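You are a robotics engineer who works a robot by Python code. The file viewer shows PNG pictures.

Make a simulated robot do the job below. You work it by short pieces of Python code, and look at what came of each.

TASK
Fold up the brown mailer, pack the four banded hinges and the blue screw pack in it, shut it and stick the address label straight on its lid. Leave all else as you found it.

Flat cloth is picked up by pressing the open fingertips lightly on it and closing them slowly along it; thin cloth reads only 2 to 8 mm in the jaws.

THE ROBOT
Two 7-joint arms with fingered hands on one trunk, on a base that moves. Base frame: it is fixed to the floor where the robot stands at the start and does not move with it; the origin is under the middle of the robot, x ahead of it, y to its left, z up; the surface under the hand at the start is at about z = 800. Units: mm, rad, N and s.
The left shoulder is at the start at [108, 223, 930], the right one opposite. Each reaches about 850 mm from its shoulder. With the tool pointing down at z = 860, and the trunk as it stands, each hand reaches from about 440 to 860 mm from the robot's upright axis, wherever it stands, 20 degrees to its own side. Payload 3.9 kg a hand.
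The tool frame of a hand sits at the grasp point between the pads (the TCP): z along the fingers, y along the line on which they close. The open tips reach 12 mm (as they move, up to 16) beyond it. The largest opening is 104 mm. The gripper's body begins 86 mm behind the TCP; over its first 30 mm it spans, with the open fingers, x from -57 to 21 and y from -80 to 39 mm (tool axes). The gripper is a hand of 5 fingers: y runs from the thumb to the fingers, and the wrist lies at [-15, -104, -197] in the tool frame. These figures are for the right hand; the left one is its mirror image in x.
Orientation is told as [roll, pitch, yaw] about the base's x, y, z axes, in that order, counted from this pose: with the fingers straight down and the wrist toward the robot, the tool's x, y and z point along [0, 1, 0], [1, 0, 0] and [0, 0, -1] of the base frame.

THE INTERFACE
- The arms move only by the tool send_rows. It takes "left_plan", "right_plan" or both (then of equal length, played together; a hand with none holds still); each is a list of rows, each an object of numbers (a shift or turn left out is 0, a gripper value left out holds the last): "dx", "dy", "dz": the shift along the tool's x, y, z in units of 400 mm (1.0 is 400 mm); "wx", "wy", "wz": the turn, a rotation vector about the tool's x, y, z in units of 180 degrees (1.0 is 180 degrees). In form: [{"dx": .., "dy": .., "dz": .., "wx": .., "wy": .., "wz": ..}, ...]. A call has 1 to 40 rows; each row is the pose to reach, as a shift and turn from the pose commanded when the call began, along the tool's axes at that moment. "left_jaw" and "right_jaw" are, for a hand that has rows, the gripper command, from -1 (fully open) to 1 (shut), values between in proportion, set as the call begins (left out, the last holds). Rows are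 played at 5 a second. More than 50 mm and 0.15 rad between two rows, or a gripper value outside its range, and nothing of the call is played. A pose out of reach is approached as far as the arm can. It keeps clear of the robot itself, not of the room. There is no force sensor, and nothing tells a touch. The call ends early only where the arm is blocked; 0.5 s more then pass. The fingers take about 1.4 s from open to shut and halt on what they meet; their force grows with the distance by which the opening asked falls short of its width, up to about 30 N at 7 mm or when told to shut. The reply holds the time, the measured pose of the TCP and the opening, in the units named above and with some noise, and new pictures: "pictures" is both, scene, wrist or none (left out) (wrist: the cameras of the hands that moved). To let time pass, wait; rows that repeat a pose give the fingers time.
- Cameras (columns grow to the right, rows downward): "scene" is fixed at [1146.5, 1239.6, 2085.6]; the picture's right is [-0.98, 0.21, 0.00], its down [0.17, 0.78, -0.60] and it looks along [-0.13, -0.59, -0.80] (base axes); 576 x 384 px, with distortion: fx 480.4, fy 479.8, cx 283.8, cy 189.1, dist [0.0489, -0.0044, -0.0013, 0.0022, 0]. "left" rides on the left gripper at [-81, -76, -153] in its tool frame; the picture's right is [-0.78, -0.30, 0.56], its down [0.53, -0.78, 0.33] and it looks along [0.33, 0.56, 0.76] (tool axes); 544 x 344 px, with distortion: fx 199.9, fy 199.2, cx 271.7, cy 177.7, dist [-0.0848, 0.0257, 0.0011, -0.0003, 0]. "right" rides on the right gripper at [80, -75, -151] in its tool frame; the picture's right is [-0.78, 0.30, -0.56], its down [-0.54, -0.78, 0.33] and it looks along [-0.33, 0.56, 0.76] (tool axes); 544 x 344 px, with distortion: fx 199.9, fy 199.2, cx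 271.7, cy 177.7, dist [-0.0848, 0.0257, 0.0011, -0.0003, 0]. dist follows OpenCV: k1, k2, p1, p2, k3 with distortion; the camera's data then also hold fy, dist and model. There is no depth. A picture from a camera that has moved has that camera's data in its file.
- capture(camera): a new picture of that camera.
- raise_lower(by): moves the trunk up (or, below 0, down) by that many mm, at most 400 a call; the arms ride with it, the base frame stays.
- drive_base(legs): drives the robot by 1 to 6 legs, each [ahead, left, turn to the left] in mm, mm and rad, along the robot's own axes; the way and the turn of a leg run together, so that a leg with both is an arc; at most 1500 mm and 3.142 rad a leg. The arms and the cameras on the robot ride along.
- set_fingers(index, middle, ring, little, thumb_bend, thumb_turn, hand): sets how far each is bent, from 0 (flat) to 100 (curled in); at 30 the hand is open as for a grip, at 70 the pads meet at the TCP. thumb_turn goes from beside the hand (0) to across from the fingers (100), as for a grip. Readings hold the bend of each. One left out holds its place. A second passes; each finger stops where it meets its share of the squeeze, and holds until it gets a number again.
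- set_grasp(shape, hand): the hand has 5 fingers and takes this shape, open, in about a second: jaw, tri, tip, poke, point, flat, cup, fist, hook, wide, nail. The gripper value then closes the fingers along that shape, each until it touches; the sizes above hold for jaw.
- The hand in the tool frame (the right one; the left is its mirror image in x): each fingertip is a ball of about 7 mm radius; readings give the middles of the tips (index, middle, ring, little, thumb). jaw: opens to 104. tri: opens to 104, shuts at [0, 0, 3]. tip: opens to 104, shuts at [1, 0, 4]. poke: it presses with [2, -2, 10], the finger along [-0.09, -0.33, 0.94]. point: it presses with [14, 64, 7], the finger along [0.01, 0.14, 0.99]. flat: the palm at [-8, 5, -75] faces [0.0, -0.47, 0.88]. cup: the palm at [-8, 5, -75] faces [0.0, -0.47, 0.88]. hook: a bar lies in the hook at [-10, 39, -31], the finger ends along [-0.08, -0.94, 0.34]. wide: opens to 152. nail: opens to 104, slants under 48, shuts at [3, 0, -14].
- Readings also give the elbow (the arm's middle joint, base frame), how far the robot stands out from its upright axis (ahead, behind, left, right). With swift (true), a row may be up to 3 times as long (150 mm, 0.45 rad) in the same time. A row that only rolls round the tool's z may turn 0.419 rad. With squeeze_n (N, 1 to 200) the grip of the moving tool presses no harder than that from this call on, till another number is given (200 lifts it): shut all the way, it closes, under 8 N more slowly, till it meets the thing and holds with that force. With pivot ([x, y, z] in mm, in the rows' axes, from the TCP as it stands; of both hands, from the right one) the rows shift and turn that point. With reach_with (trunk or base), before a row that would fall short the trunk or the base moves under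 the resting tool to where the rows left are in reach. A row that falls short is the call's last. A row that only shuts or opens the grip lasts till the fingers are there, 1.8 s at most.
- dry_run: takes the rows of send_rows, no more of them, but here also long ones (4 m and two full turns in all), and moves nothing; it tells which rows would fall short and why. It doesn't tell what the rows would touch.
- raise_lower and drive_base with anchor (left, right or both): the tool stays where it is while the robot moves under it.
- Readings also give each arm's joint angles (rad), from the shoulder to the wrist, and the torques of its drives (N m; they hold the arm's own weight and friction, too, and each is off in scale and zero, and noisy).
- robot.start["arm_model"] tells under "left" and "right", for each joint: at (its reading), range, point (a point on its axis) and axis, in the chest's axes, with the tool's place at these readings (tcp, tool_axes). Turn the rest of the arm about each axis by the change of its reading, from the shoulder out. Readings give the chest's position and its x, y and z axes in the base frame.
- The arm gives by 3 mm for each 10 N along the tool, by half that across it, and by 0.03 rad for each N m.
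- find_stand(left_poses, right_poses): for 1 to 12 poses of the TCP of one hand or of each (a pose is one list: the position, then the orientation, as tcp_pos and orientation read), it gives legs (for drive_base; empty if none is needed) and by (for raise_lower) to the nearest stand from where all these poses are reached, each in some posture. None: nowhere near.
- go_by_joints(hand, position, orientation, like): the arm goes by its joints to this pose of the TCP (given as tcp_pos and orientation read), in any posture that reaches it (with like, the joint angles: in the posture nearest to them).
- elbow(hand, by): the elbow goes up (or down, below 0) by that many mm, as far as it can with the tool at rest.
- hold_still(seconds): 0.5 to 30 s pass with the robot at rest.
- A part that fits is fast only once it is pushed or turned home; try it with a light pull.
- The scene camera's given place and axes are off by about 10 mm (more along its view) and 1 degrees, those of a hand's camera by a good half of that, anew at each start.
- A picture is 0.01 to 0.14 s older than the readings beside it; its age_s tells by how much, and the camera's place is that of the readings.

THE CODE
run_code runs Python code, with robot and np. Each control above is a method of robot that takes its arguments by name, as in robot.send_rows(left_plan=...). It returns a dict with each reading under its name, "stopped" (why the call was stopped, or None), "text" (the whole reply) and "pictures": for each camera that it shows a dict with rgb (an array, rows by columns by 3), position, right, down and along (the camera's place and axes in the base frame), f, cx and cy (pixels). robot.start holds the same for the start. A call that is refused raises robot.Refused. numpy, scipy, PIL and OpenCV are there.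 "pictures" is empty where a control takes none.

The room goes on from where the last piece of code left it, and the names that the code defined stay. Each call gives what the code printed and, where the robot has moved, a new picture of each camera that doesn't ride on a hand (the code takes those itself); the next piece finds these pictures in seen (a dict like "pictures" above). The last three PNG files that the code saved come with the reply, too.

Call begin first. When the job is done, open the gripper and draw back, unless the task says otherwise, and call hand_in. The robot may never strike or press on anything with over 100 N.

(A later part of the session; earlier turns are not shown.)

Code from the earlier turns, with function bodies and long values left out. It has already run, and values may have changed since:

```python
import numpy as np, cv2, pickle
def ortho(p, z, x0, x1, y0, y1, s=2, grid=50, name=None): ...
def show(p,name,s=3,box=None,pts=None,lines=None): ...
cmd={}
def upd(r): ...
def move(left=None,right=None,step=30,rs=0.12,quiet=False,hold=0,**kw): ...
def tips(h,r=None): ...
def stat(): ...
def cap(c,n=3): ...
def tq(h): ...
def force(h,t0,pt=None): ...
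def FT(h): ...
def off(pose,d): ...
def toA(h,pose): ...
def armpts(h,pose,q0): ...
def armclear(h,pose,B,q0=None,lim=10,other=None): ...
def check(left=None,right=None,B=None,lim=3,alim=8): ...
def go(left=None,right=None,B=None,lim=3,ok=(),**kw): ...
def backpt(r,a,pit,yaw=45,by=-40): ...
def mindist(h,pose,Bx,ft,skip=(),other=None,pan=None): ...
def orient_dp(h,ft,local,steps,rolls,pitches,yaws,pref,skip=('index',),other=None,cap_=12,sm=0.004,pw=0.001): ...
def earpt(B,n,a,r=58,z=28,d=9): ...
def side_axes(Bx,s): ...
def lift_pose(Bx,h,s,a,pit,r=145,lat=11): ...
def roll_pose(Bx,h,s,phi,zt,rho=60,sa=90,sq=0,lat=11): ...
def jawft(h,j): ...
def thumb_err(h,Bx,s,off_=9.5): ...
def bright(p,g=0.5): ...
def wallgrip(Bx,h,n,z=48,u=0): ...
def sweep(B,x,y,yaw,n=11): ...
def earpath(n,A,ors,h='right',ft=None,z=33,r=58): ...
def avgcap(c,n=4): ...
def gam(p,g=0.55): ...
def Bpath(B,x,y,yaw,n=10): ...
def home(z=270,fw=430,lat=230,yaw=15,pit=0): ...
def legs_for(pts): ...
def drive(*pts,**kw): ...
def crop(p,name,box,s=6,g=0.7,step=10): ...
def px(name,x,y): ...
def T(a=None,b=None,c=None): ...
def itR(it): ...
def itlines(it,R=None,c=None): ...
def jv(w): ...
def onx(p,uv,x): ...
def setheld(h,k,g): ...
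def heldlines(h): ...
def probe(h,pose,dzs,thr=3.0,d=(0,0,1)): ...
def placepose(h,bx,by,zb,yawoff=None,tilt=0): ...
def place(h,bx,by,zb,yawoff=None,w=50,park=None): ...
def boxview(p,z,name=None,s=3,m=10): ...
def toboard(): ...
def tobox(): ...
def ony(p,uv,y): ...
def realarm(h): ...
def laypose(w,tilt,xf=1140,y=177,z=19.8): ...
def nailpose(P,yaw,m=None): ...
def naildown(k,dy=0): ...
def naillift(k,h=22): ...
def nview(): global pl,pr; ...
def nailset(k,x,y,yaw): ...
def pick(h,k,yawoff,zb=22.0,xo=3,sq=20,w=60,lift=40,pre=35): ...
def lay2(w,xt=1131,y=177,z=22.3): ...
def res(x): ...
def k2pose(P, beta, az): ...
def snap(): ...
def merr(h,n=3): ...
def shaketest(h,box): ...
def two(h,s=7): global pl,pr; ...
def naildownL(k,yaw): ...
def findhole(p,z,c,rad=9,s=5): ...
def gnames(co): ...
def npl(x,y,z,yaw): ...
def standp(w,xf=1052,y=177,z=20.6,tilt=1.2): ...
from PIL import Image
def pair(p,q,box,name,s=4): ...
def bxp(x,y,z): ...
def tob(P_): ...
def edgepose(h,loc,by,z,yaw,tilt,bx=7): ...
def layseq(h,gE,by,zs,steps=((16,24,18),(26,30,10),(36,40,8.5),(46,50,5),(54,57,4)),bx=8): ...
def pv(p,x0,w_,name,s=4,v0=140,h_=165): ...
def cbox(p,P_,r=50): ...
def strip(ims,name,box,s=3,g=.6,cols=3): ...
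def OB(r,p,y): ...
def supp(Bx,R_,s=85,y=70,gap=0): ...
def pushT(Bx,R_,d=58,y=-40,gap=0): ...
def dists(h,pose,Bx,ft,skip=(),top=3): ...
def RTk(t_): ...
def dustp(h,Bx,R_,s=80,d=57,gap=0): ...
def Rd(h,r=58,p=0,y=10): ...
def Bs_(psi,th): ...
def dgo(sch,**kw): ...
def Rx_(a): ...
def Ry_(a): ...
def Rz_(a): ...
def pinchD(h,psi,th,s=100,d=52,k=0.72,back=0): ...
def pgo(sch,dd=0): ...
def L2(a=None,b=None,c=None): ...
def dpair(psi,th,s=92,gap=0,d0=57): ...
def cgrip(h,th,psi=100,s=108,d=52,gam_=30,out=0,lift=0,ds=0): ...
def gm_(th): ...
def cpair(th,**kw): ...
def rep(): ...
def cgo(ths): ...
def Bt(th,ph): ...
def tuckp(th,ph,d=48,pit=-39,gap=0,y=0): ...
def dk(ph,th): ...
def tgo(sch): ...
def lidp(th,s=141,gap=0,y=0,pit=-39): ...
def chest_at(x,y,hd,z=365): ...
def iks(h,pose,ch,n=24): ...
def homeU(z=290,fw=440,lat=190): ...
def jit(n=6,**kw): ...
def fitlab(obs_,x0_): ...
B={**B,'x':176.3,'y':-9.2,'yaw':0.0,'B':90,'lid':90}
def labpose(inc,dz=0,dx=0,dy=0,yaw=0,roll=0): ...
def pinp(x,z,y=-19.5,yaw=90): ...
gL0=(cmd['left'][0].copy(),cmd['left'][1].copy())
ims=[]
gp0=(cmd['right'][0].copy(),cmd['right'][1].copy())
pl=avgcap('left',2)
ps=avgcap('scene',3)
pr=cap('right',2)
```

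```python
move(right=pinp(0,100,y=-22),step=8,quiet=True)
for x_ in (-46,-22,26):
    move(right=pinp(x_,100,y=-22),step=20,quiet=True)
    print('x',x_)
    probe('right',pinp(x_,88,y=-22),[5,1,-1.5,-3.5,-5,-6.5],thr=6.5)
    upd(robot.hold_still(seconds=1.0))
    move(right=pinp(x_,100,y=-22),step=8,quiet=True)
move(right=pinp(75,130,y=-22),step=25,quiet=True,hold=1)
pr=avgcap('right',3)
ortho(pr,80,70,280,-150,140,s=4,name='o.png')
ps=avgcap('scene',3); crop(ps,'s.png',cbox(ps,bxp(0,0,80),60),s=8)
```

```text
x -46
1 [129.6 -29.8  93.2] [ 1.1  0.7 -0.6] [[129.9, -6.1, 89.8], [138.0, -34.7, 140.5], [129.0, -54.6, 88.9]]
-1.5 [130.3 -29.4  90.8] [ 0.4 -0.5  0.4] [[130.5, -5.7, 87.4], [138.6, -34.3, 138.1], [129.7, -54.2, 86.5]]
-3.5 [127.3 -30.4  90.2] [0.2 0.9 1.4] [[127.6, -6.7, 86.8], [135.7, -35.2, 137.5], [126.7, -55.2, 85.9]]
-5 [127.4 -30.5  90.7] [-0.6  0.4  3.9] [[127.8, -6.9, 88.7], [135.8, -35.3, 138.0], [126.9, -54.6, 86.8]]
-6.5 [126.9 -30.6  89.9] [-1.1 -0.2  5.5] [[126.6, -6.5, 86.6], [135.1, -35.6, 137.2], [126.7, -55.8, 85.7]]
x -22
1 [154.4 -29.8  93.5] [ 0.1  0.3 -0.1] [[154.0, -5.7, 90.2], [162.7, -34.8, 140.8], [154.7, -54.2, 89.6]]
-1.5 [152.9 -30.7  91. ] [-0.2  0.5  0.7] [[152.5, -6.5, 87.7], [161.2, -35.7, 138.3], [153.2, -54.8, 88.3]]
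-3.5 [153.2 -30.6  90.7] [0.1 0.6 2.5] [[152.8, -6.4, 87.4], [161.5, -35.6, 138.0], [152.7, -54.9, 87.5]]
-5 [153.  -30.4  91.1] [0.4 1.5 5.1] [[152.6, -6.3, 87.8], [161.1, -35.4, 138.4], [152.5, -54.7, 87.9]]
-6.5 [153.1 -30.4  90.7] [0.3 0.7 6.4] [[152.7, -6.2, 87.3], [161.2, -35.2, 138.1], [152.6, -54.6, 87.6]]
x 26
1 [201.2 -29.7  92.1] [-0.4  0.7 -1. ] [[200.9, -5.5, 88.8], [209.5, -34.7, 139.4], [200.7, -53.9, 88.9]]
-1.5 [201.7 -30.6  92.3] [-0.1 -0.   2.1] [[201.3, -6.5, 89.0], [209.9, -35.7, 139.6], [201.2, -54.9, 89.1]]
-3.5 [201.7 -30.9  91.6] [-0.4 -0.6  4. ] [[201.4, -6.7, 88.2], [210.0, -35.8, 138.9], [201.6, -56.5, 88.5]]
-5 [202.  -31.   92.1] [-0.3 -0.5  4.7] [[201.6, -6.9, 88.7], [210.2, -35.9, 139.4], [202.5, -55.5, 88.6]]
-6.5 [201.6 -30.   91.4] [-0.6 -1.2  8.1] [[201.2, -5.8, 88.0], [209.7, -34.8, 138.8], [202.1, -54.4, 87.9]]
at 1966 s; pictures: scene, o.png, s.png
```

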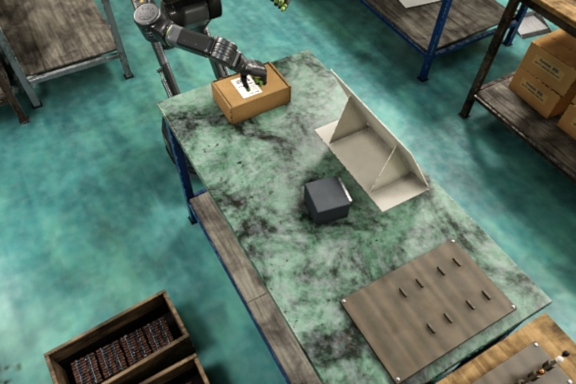

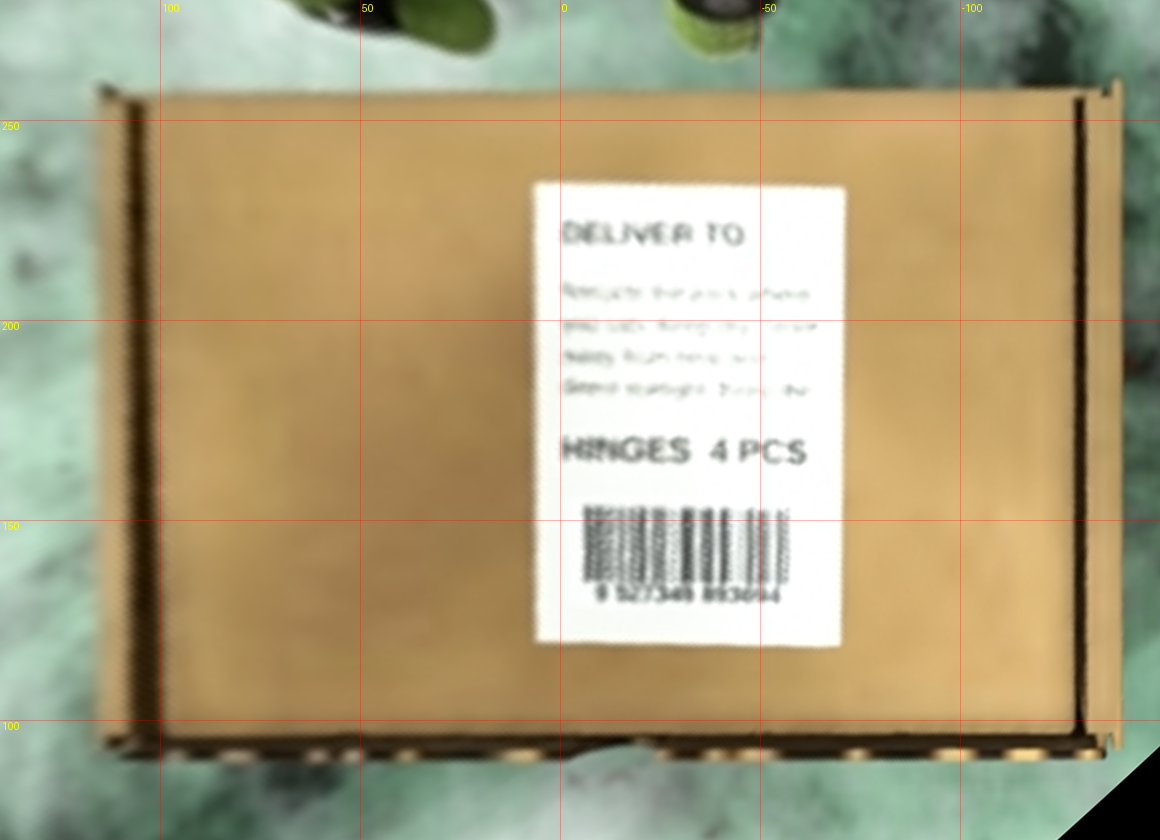

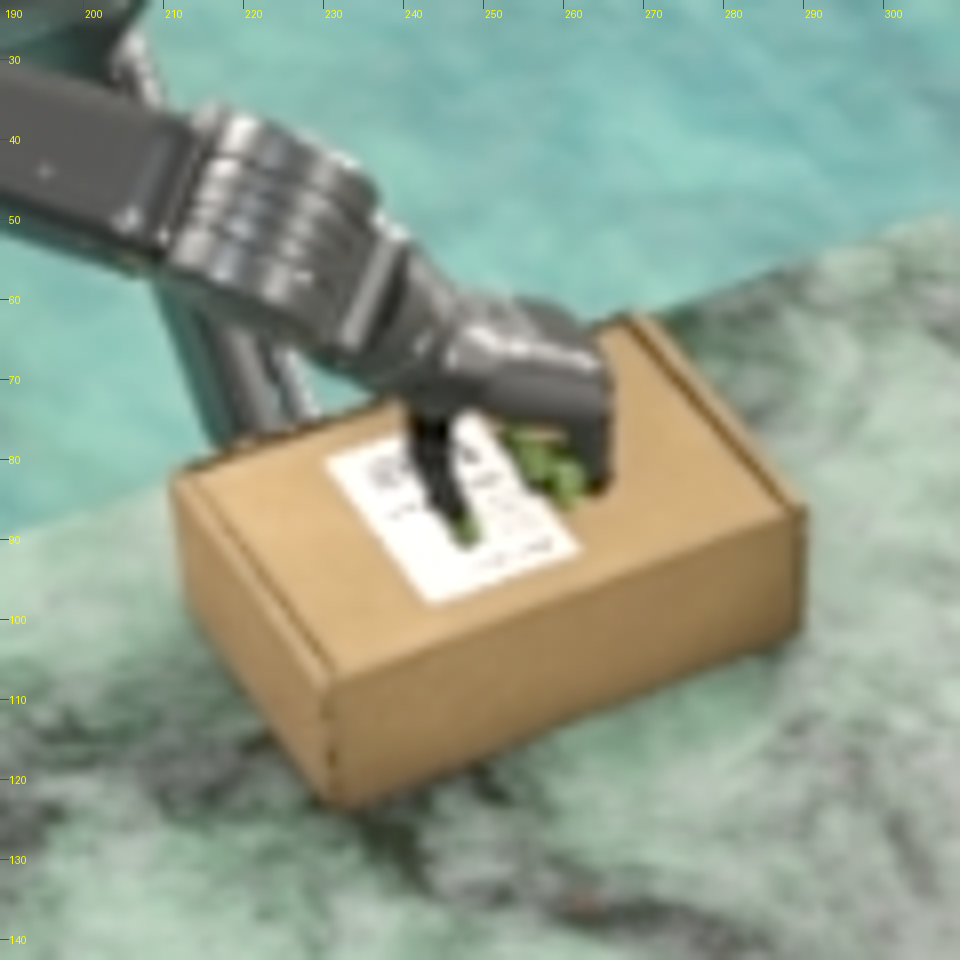

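```python
move(right=pinp(40,100,y=-24),step=20,quiet=True)
g_=pinp(40,88,y=-24)
dz_=probe('right',g_,[5,1,-0.5,-1.5,-2.5],thr=1.8)
t0=tq('right')
ims=[cap('right',2)]
for dy in (3,6,9):
    move(right=off(g_,[0,dy,dz_]),step=1.5,hold=1,quiet=True)
    print(dy,tips('right')[[0,4]].round(1).tolist(),np.round(force('right',t0),1))
    ims.append(cap('right',2))
Is=[ortho(p_,80,70,280,-150,140,s=2) for p_ in ims]
w_,h_=Is[0].size; I=Image.new('RGB',(2*w_,2*h_))
for i_,q_ in enumerate(Is): I.paste(q_,((i_%2)*w_,(i_//2)*h_))
I.save('o.png')
```

```text
1 [214.8 -32.4  92.3] [ 1.2  0.8 -1.6] [[214.5, -8.2, 89.0], [223.1, -37.4, 139.6], [215.4, -56.8, 88.7]]
-0.5 [215.8 -32.8  93.2] [0.4 0.2 1.3] [[215.4, -8.6, 89.9], [224.0, -37.8, 140.5], [216.4, -57.2, 89.6]]
-1.5 [215.7 -32.4  93. ] [0.6 0.2 2.9] [[215.3, -8.3, 89.6], [223.8, -37.4, 140.3], [216.3, -56.9, 89.5]]
3 [[214.5, -5.8, 90.1], [214.9, -56.9, 90.4]] [ 0.4 -2.7  1. ]
6 [[215.8, -1.8, 88.0], [217.0, -49.5, 89.2]] [-0.  -2.   0.7]
9 [[214.3, -0.7, 89.0], [214.8, -50.7, 87.9]] [-0.6 -1.6  1.2]
at 1973 s; pictures: scene, o.png
```

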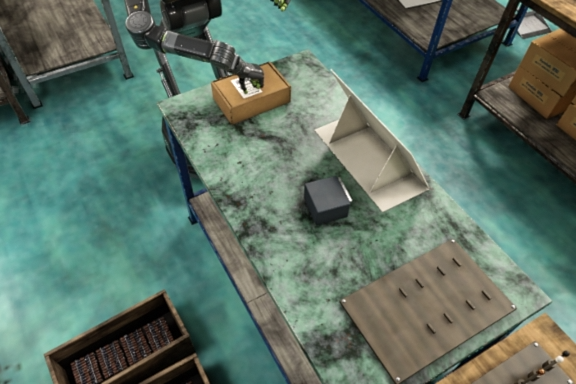

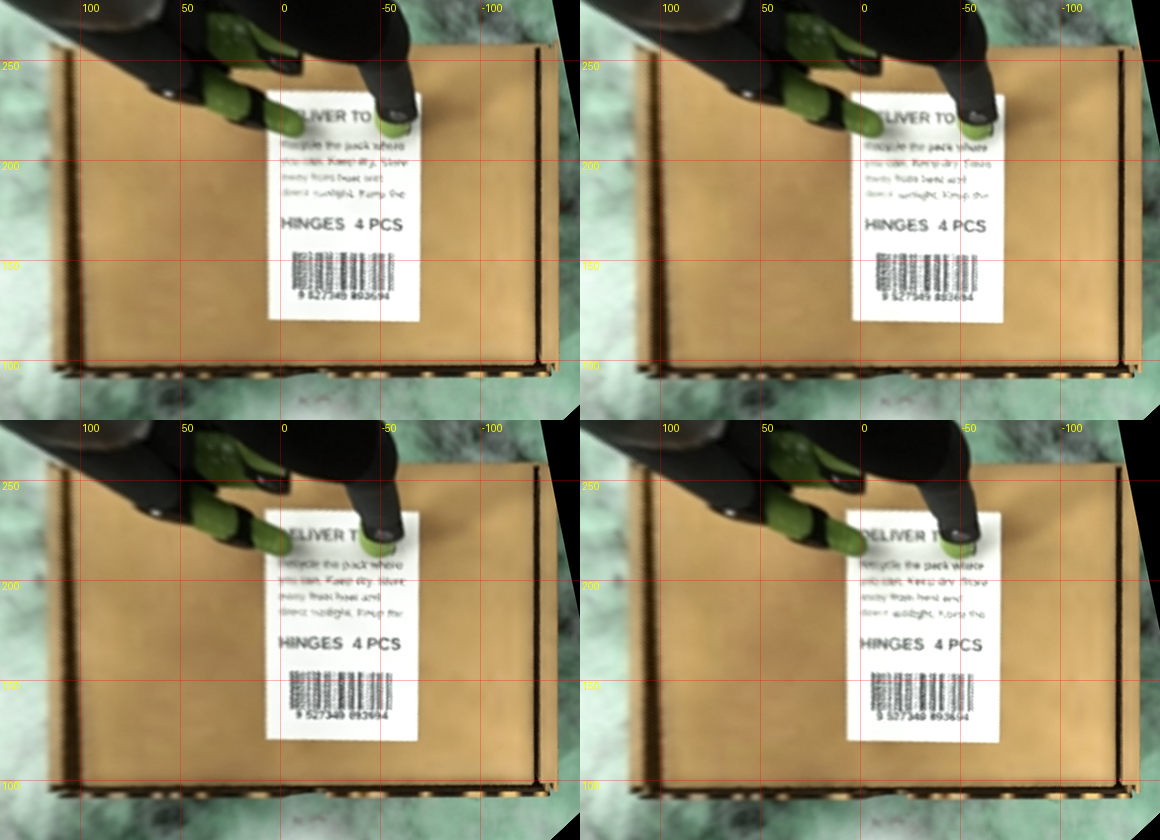

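```python
move(right=pinp(40,102,y=-15),step=8,quiet=True)
# corners: shift the two fingertips to either side
for x_,y_ in ((50,-14),(50,-30),(-49,-30),(-49,-14)):
    move(right=pinp(x_,100,y=y_),step=25,quiet=True)
    print('x,y',x_,y_)
    probe('right',pinp(x_,88,y=y_),[5,-1,-3.5,-5.5],thr=5)
    upd(robot.hold_still(seconds=0.6))
    move(right=pinp(x_,100,y=y_),step=8,quiet=True)
move(right=pinp(0,110,y=-22),step=25,quiet=True)
move(right=(None,None),right_jaw=jv(4),hold=4,quiet=True)
print(FT('right') if callable(FT) else FT)
print(tips('right').round(1))
ps=avgcap('scene',3); crop(ps,'s.png',cbox(ps,bxp(0,0,80),60),s=8)
```

```text
x,y 50 -14
-1 [224.5 -22.   92.7] [0.3 0.8 1.3] [[224.1, 2.2, 89.4], [232.9, -27.0, 140.0], [223.1, -47.3, 89.5]]
-3.5 [224.  -22.1  93.1] [-1.1  0.9  4.3] [[223.6, 2.1, 89.8], [232.2, -27.0, 140.4], [223.8, -46.6, 89.1]]
-5.5 [223.2 -20.5  92. ] [-1.5  0.3  6.7] [[222.8, 3.6, 88.6], [231.5, -25.4, 139.3], [223.7, -45.9, 89.5]]
x,y 50 -30
-1 [224.5 -37.7  93. ] [-0.1  0.9  1.5] [[224.1, -13.5, 89.7], [232.7, -42.7, 140.3], [224.7, -63.2, 89.0]]
-3.5 [224.5 -37.8  93.3] [0.9 0.7 5.3] [[224.1, -13.6, 89.9], [232.6, -42.6, 140.7], [224.7, -63.3, 89.4]]
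x,y -49 -30
-1 [125.8 -36.1  92.1] [-0.1  0.4  0. ] [[125.4, -12.0, 88.8], [134.1, -41.2, 139.4], [125.8, -61.4, 89.0]]
-3.5 [126.1 -38.   89.9] [-0.6  0.5  1.8] [[125.7, -13.9, 86.6], [134.5, -43.1, 137.2], [126.2, -63.3, 86.8]]
-5.5 [126.1 -38.   89.5] [-0.6 -0.5  5.4] [[125.8, -13.9, 86.1], [134.4, -42.9, 136.8], [126.2, -63.3, 86.5]]
x,y -49 -14
-1 [125.5 -21.7  90.6] [-0.5 -0.2 -0.4] [[125.1, 2.4, 87.3], [133.8, -26.7, 137.9], [125.4, -47.1, 87.2]]
-3.5 [125.9 -21.8  89.2] [1.2 0.5 1.1] [[125.5, 2.3, 85.9], [134.1, -26.9, 136.5], [125.8, -47.2, 85.8]]
-5.5 [125.7 -22.3  88.9] [0.8 0.4 3.3] [[125.3, 1.8, 85.6], [133.9, -27.3, 136.2], [125.7, -47.7, 85.5]]
[[  1.1   9.7   3.7]
 [ -8.3  -4.1 -47.4]
 [-24.4  -7.  -56.5]
 [-37.4  -7.7 -62.2]
 [ -0.1 -10.1   2.7]]
[[174.  -20.2 111.1]
 [183.5 -35.  161.9]
 [199.6 -38.  171. ]
 [212.6 -38.7 176.7]
 [175.3 -40.  111.7]]
at 2003 s; pictures: scene, s.png
```

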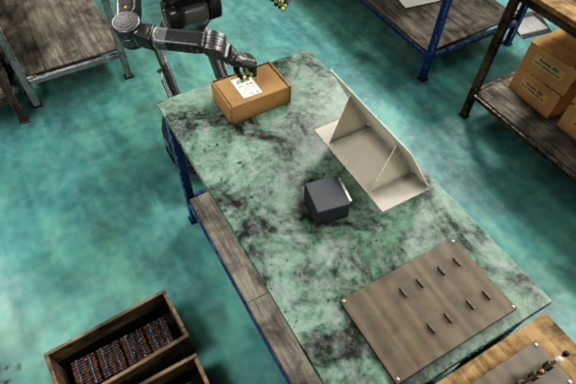

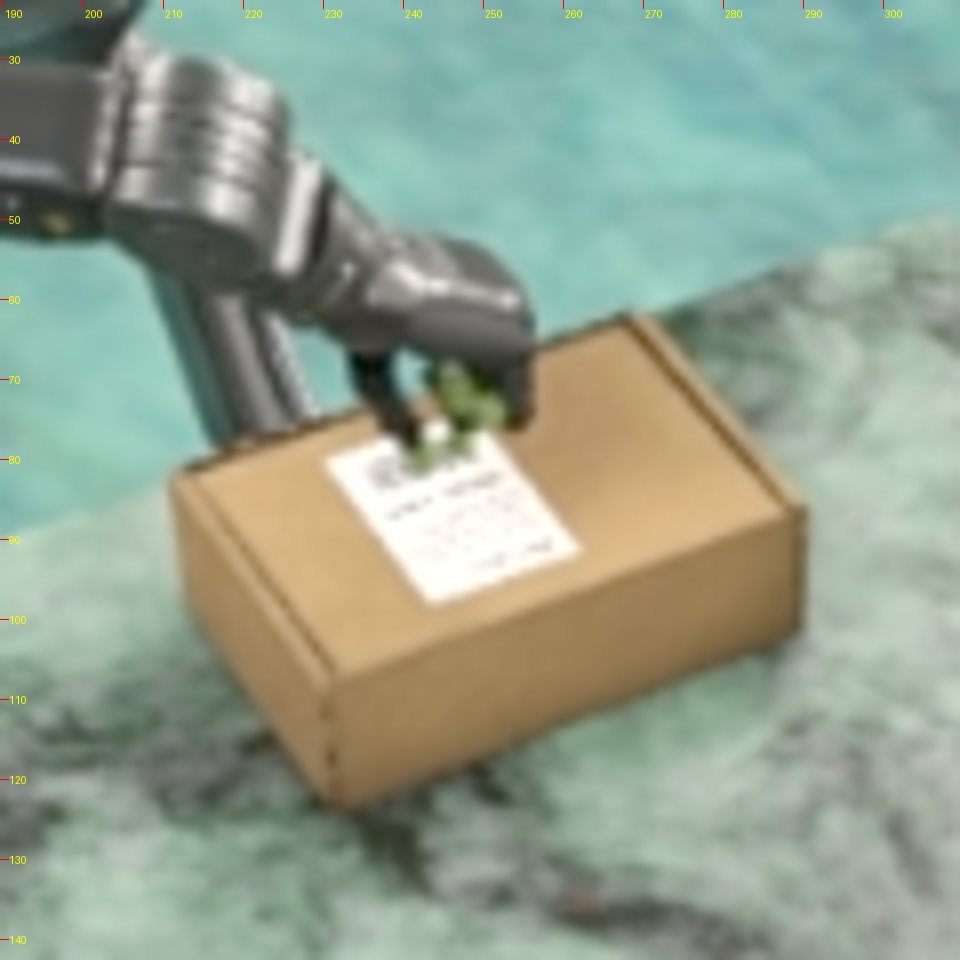

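```python
move(right=(None,None),right_jaw=jv(0.5),squeeze_n=5,hold=4,quiet=True)
fR=np.array(FT('right')); print(fR[[0,4]])
for x_,thr_ in ((42,8),(2,8.5),(-38,5)):
    move(right=pinp(x_,100,y=-22),step=25,quiet=True)
    print('x',x_)
    probe('right',pinp(x_,88,y=-22),[5,-1,-3.5,-5.5,-7,-8.5][:6 if x_>-10 else 5],thr=thr_)
    upd(robot.hold_still(seconds=1.0))
    move(right=pinp(x_,100,y=-22),step=8,quiet=True)
move(right=pinp(85,150,y=-22),step=25,quiet=True,hold=2)
pr=avgcap('right',3)
ortho(pr,80,70,280,-150,140,s=4,name='o.png')
ps=avgcap('scene',3); crop(ps,'s.png',cbox(ps,bxp(0,0,80),60),s=8)
show(gam(pr,.7),None,2).save('r.png')
```

```text
[[ 1.9  5.5  4.3]
 [-1.3 -6.   3.1]]
x 42
-1 [217.3 -30.5  94.4] [-0.4 -0.8  3.8] [[214.9, -26.5, 91.5], [226.2, -40.3, 144.2], [218.5, -37.1, 89.4]]
-3.5 [218.7 -31.   93.9] [-1.3 -2.1  6.9] [[217.8, -25.8, 91.5], [227.2, -40.4, 147.2], [220.3, -36.9, 89.2]]
-5.5 [218.7 -31.5  93.5] [-0.5 -2.9  8.8] [[216.0, -27.6, 89.5], [227.5, -40.7, 149.6], [220.7, -36.6, 90.3]]
x 2
-1 [175.6 -29.7  91.9] [0.5 0.9 2.3] [[174.6, -23.8, 88.8], [184.4, -38.3, 148.3], [176.4, -34.4, 87.8]]
-3.5 [175.8 -29.7  91.8] [-0.9  0.7  4.5] [[174.8, -23.9, 88.7], [184.6, -38.4, 148.2], [176.6, -34.4, 87.7]]
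-5.5 [175.8 -29.8  91.7] [-0.7  0.2  7.2] [[174.7, -24.0, 88.6], [184.5, -38.5, 148.1], [176.6, -34.5, 87.6]]
-7 [175.5 -30.   91.6] [-0.8  0.4  9.3] [[174.5, -24.1, 88.5], [184.2, -38.6, 148.0], [176.6, -33.3, 87.9]]
x -38
-1 [136.9 -30.1  91. ] [-1.3  0.5  1.5] [[135.9, -24.2, 87.9], [145.8, -38.6, 147.4], [138.6, -35.2, 87.5]]
-3.5 [137.  -30.1  90.8] [-0.8 -0.6  4.1] [[136.0, -24.3, 87.7], [145.9, -38.6, 147.2], [138.7, -35.3, 87.3]]
-5.5 [136.8 -30.3  90.6] [-0.7 -1.2  7.5] [[135.7, -24.5, 87.5], [145.6, -39.0, 147.0], [138.4, -35.5, 87.0]]
at 2028 s; pictures: scene, o.png, s.png, r.png
```

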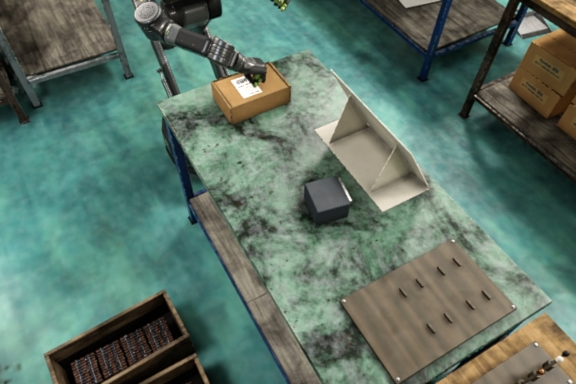

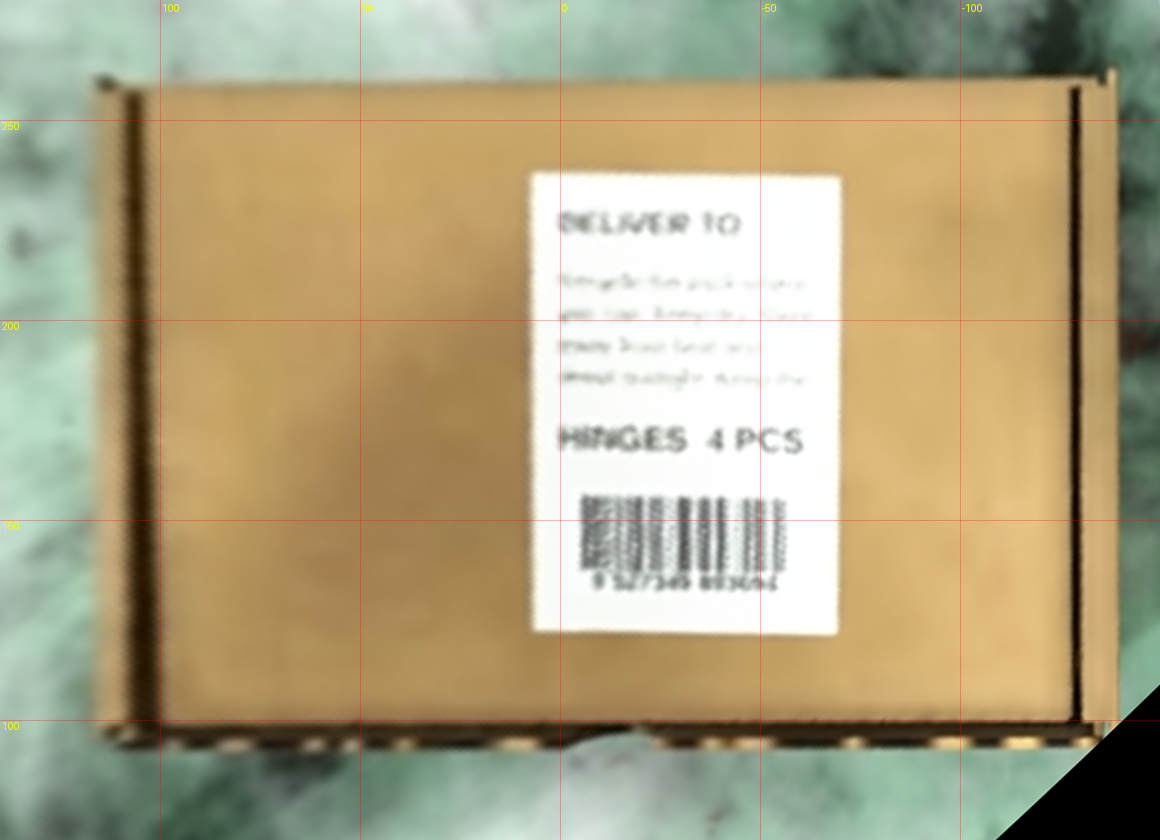

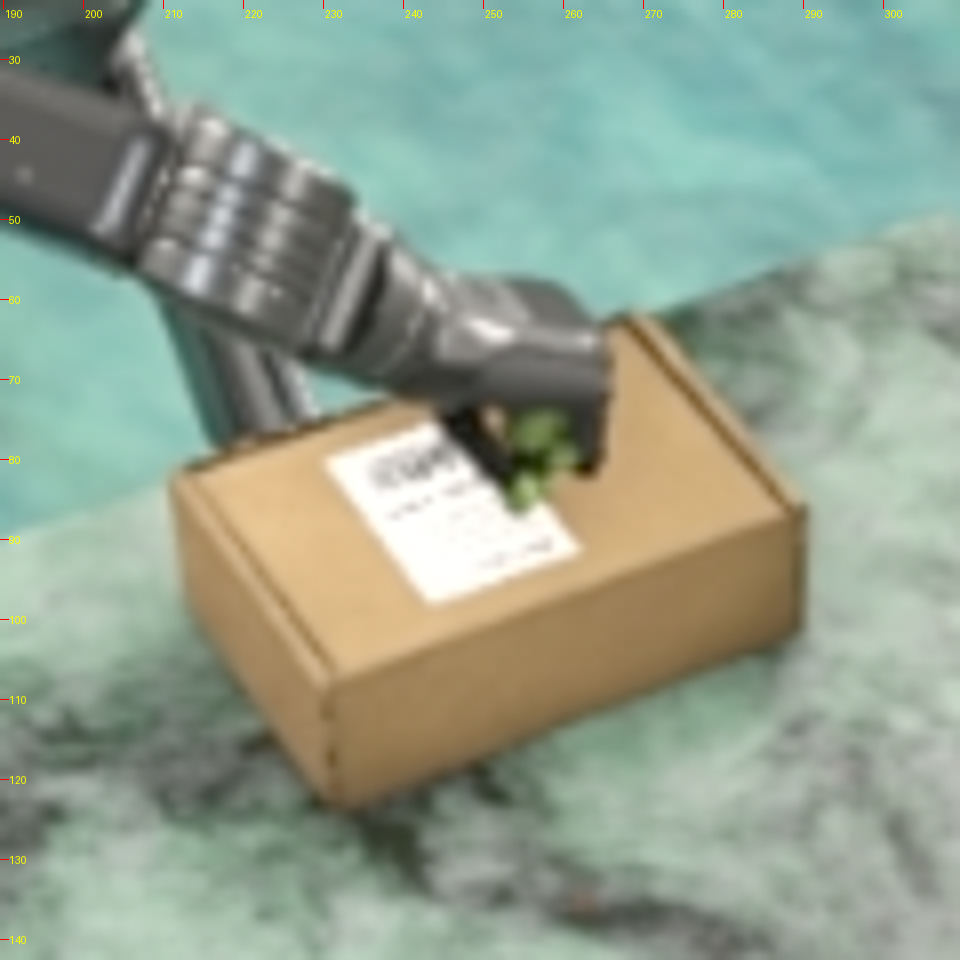

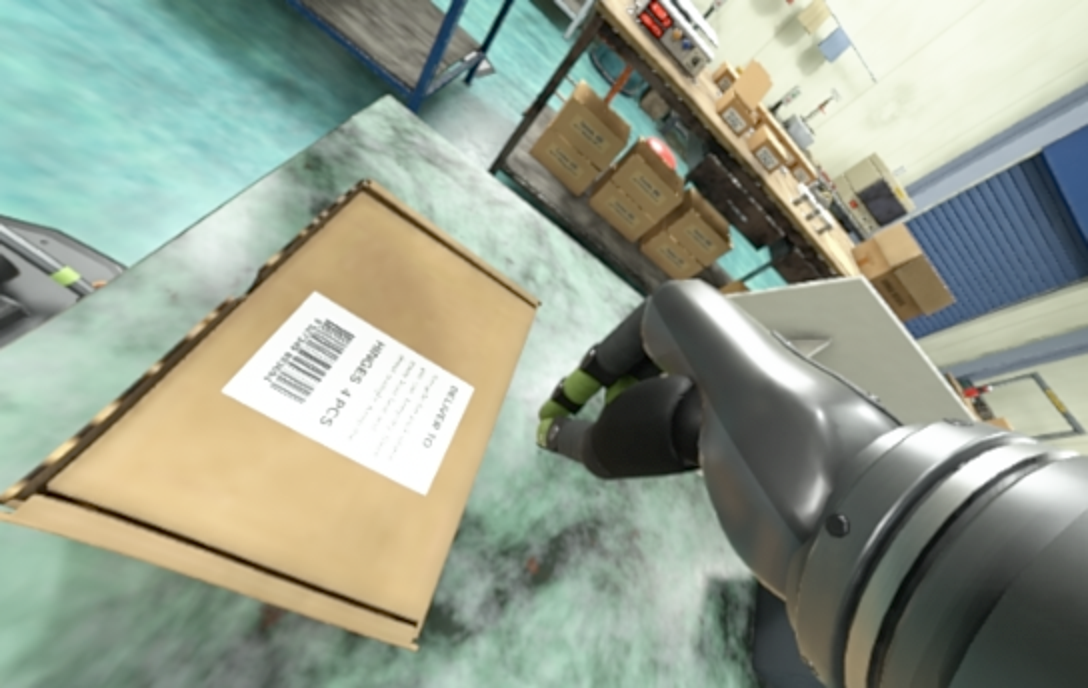

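```python
move(right=off(cmd['right'],[-30,-40,80]),step=30,quiet=True)
go(right=home()['right'],B=B)
move(right=(None,None),left=(None,None),right_jaw=-1,left_jaw=-1,squeeze_n=200,hold=6,quiet=True)
stat()
pr=avgcap('right',4); pl=avgcap('left',4); ps=avgcap('scene',4)
show(gam(pr,.7),None,2).save('r.png'); show(gam(pl,.7),None,2).save('l.png')
crop(ps,'s.png',cbox(ps,bxp(0,0,80),60),s=8)
```

```text
right at [  77.1 -247.6  268.9] err [-2.   1.  -1.1] rot 0.002 w 0.1 t 2033.2
left [ 85.1 170.8 289.7] [ -0.5  80.1 139.3] tip 95.7 [31.0, 93.0, 95.0, 96.0, 35.0, 98.0] q [2.014, 1.33, -1.744, 2.353, -1.628, 0.949, 0.403] elbow [-232.  524.  396.]
right [  77.  -247.7  269. ] [-0.1 -0.1 14.9] tip 104.1 [30.0, 93.0, 95.0, 96.0, 33.0, 97.0] q [1.758, 1.166, -1.353, 2.183, 1.365, -1.354, 0.782] elbow [-181. -535.  390.]
robot [-350.518  -17.88    -0.002] chest [-365.  -15.  364.] tilt 0.047 [-277.0, 114.0] t 2040.4
at 2045 s; pictures: scene, r.png, l.png, s.png
```

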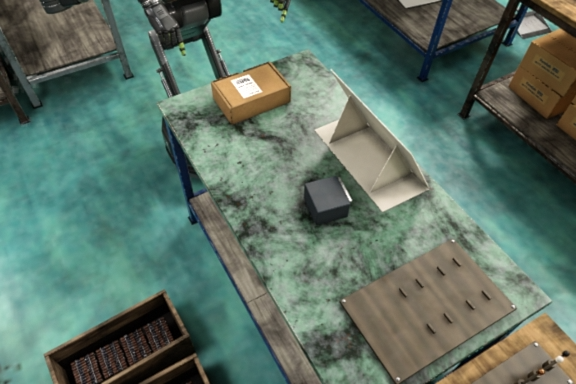

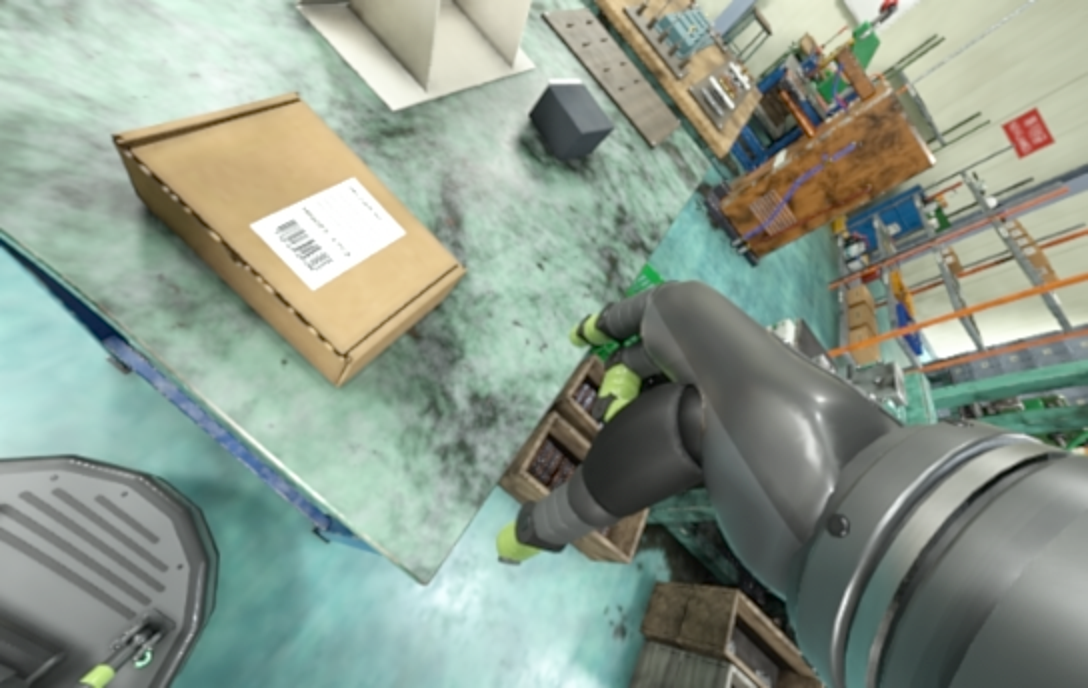

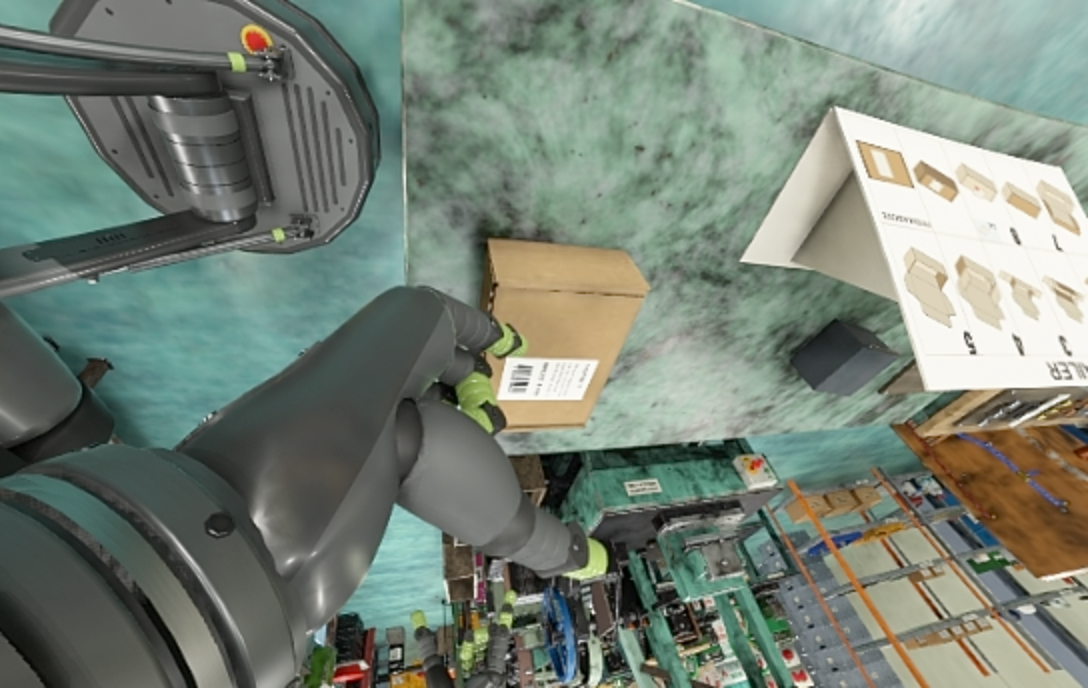

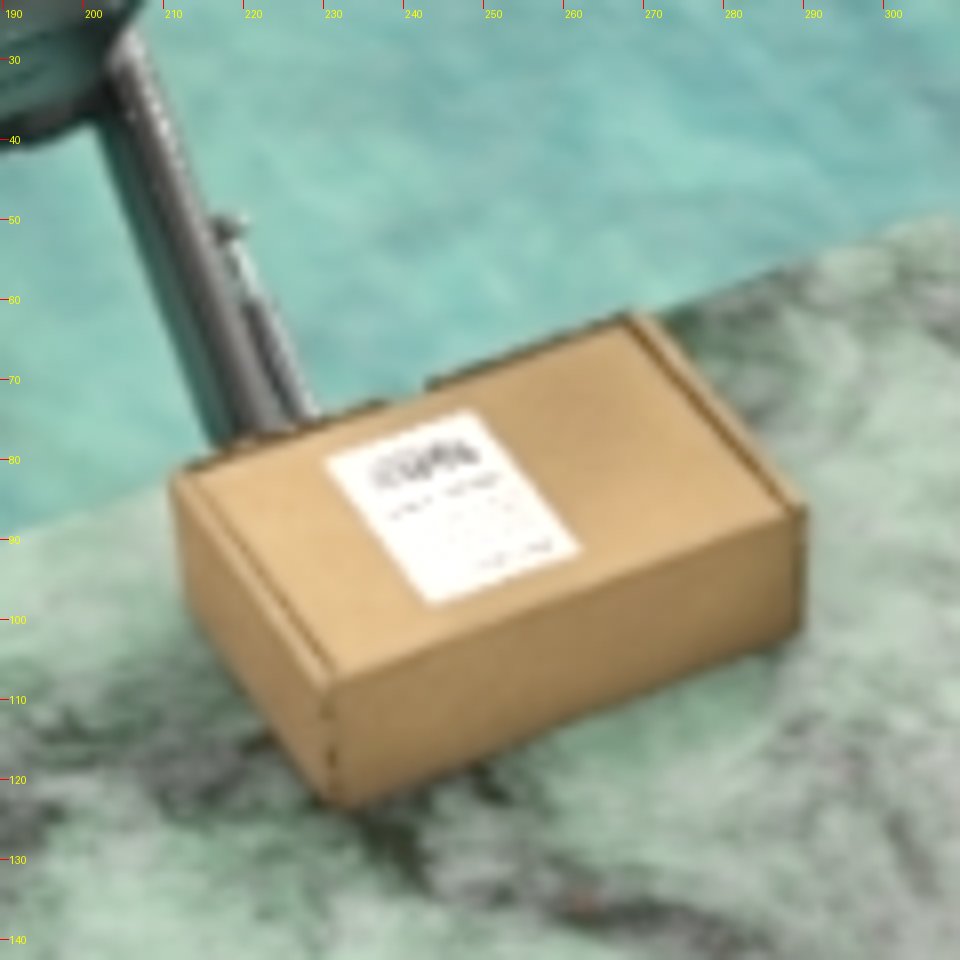

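```python
upd(robot.hold_still(seconds=20))
ps2=avgcap('scene',4); pr2=avgcap('right',3)
print('diff box region',np.abs(ps2['rgb'][50:135,200:300].astype(float)-ps['rgb'][50:135,200:300]).mean())
a=robot.start['pictures']['scene']['rgb']
I=Image.new('RGB',(1152,1536)); I.paste(Image.fromarray(a).resize((1152,768),Image.BICUBIC),(0,0)); I.paste(Image.fromarray(ps2['rgb']).resize((1152,768),Image.BICUBIC),(0,768)); I.save('cmp.png')
crop(pr2,'r.png',(45,35,245,205),s=5)
```

```text
diff box region 0.28384313725490196
at 2069 s; pictures: scene, cmp.png, r.png
```

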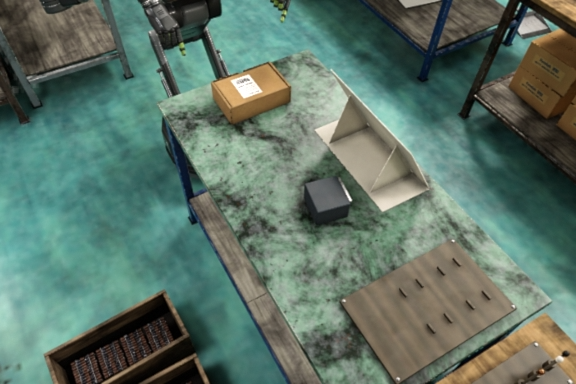

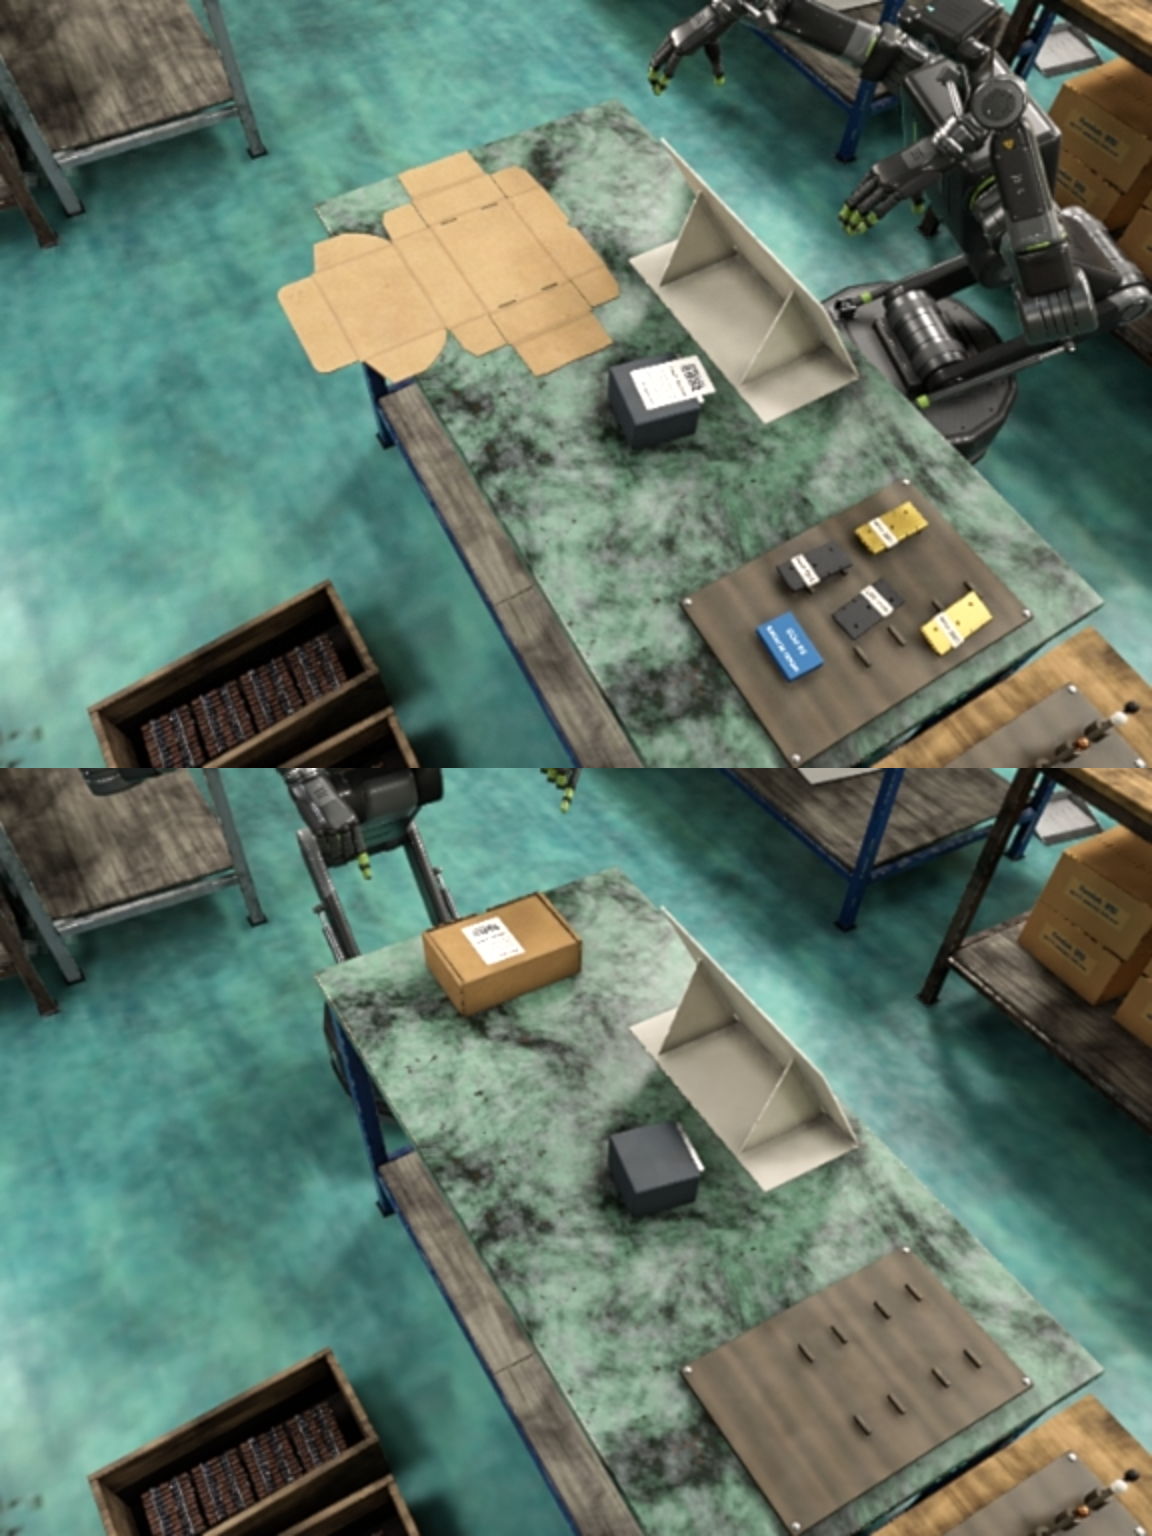

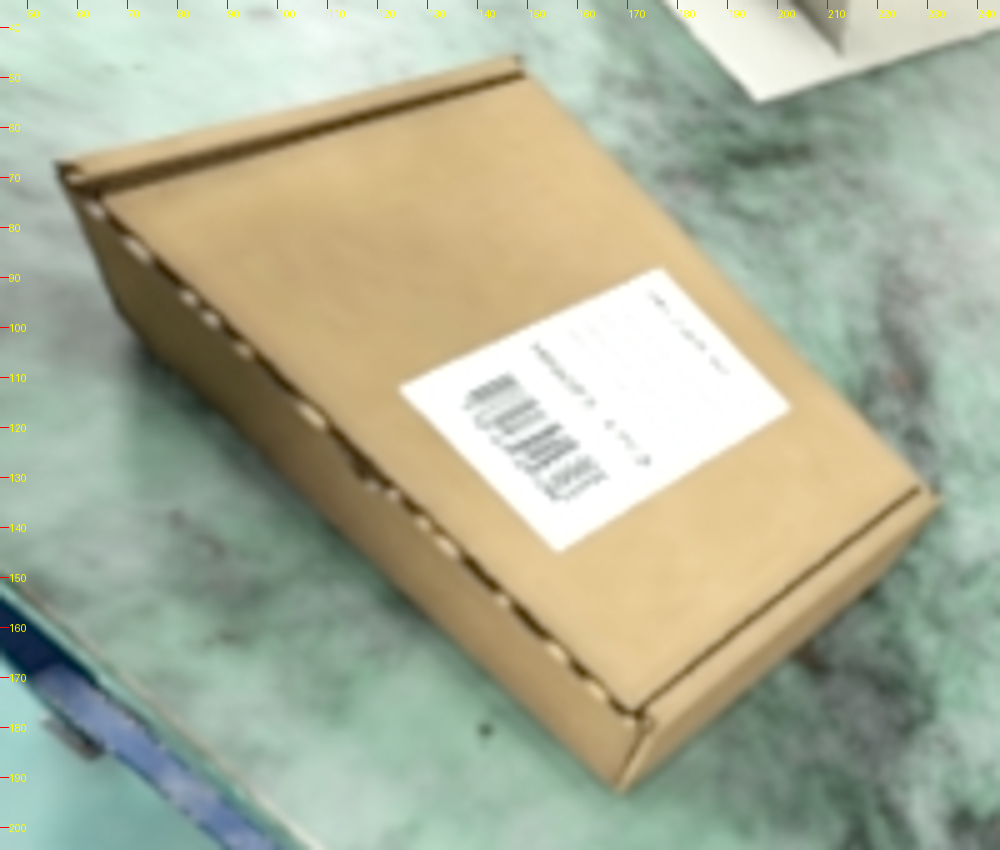

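Request:
hand_in()

```text
Handed in.
```

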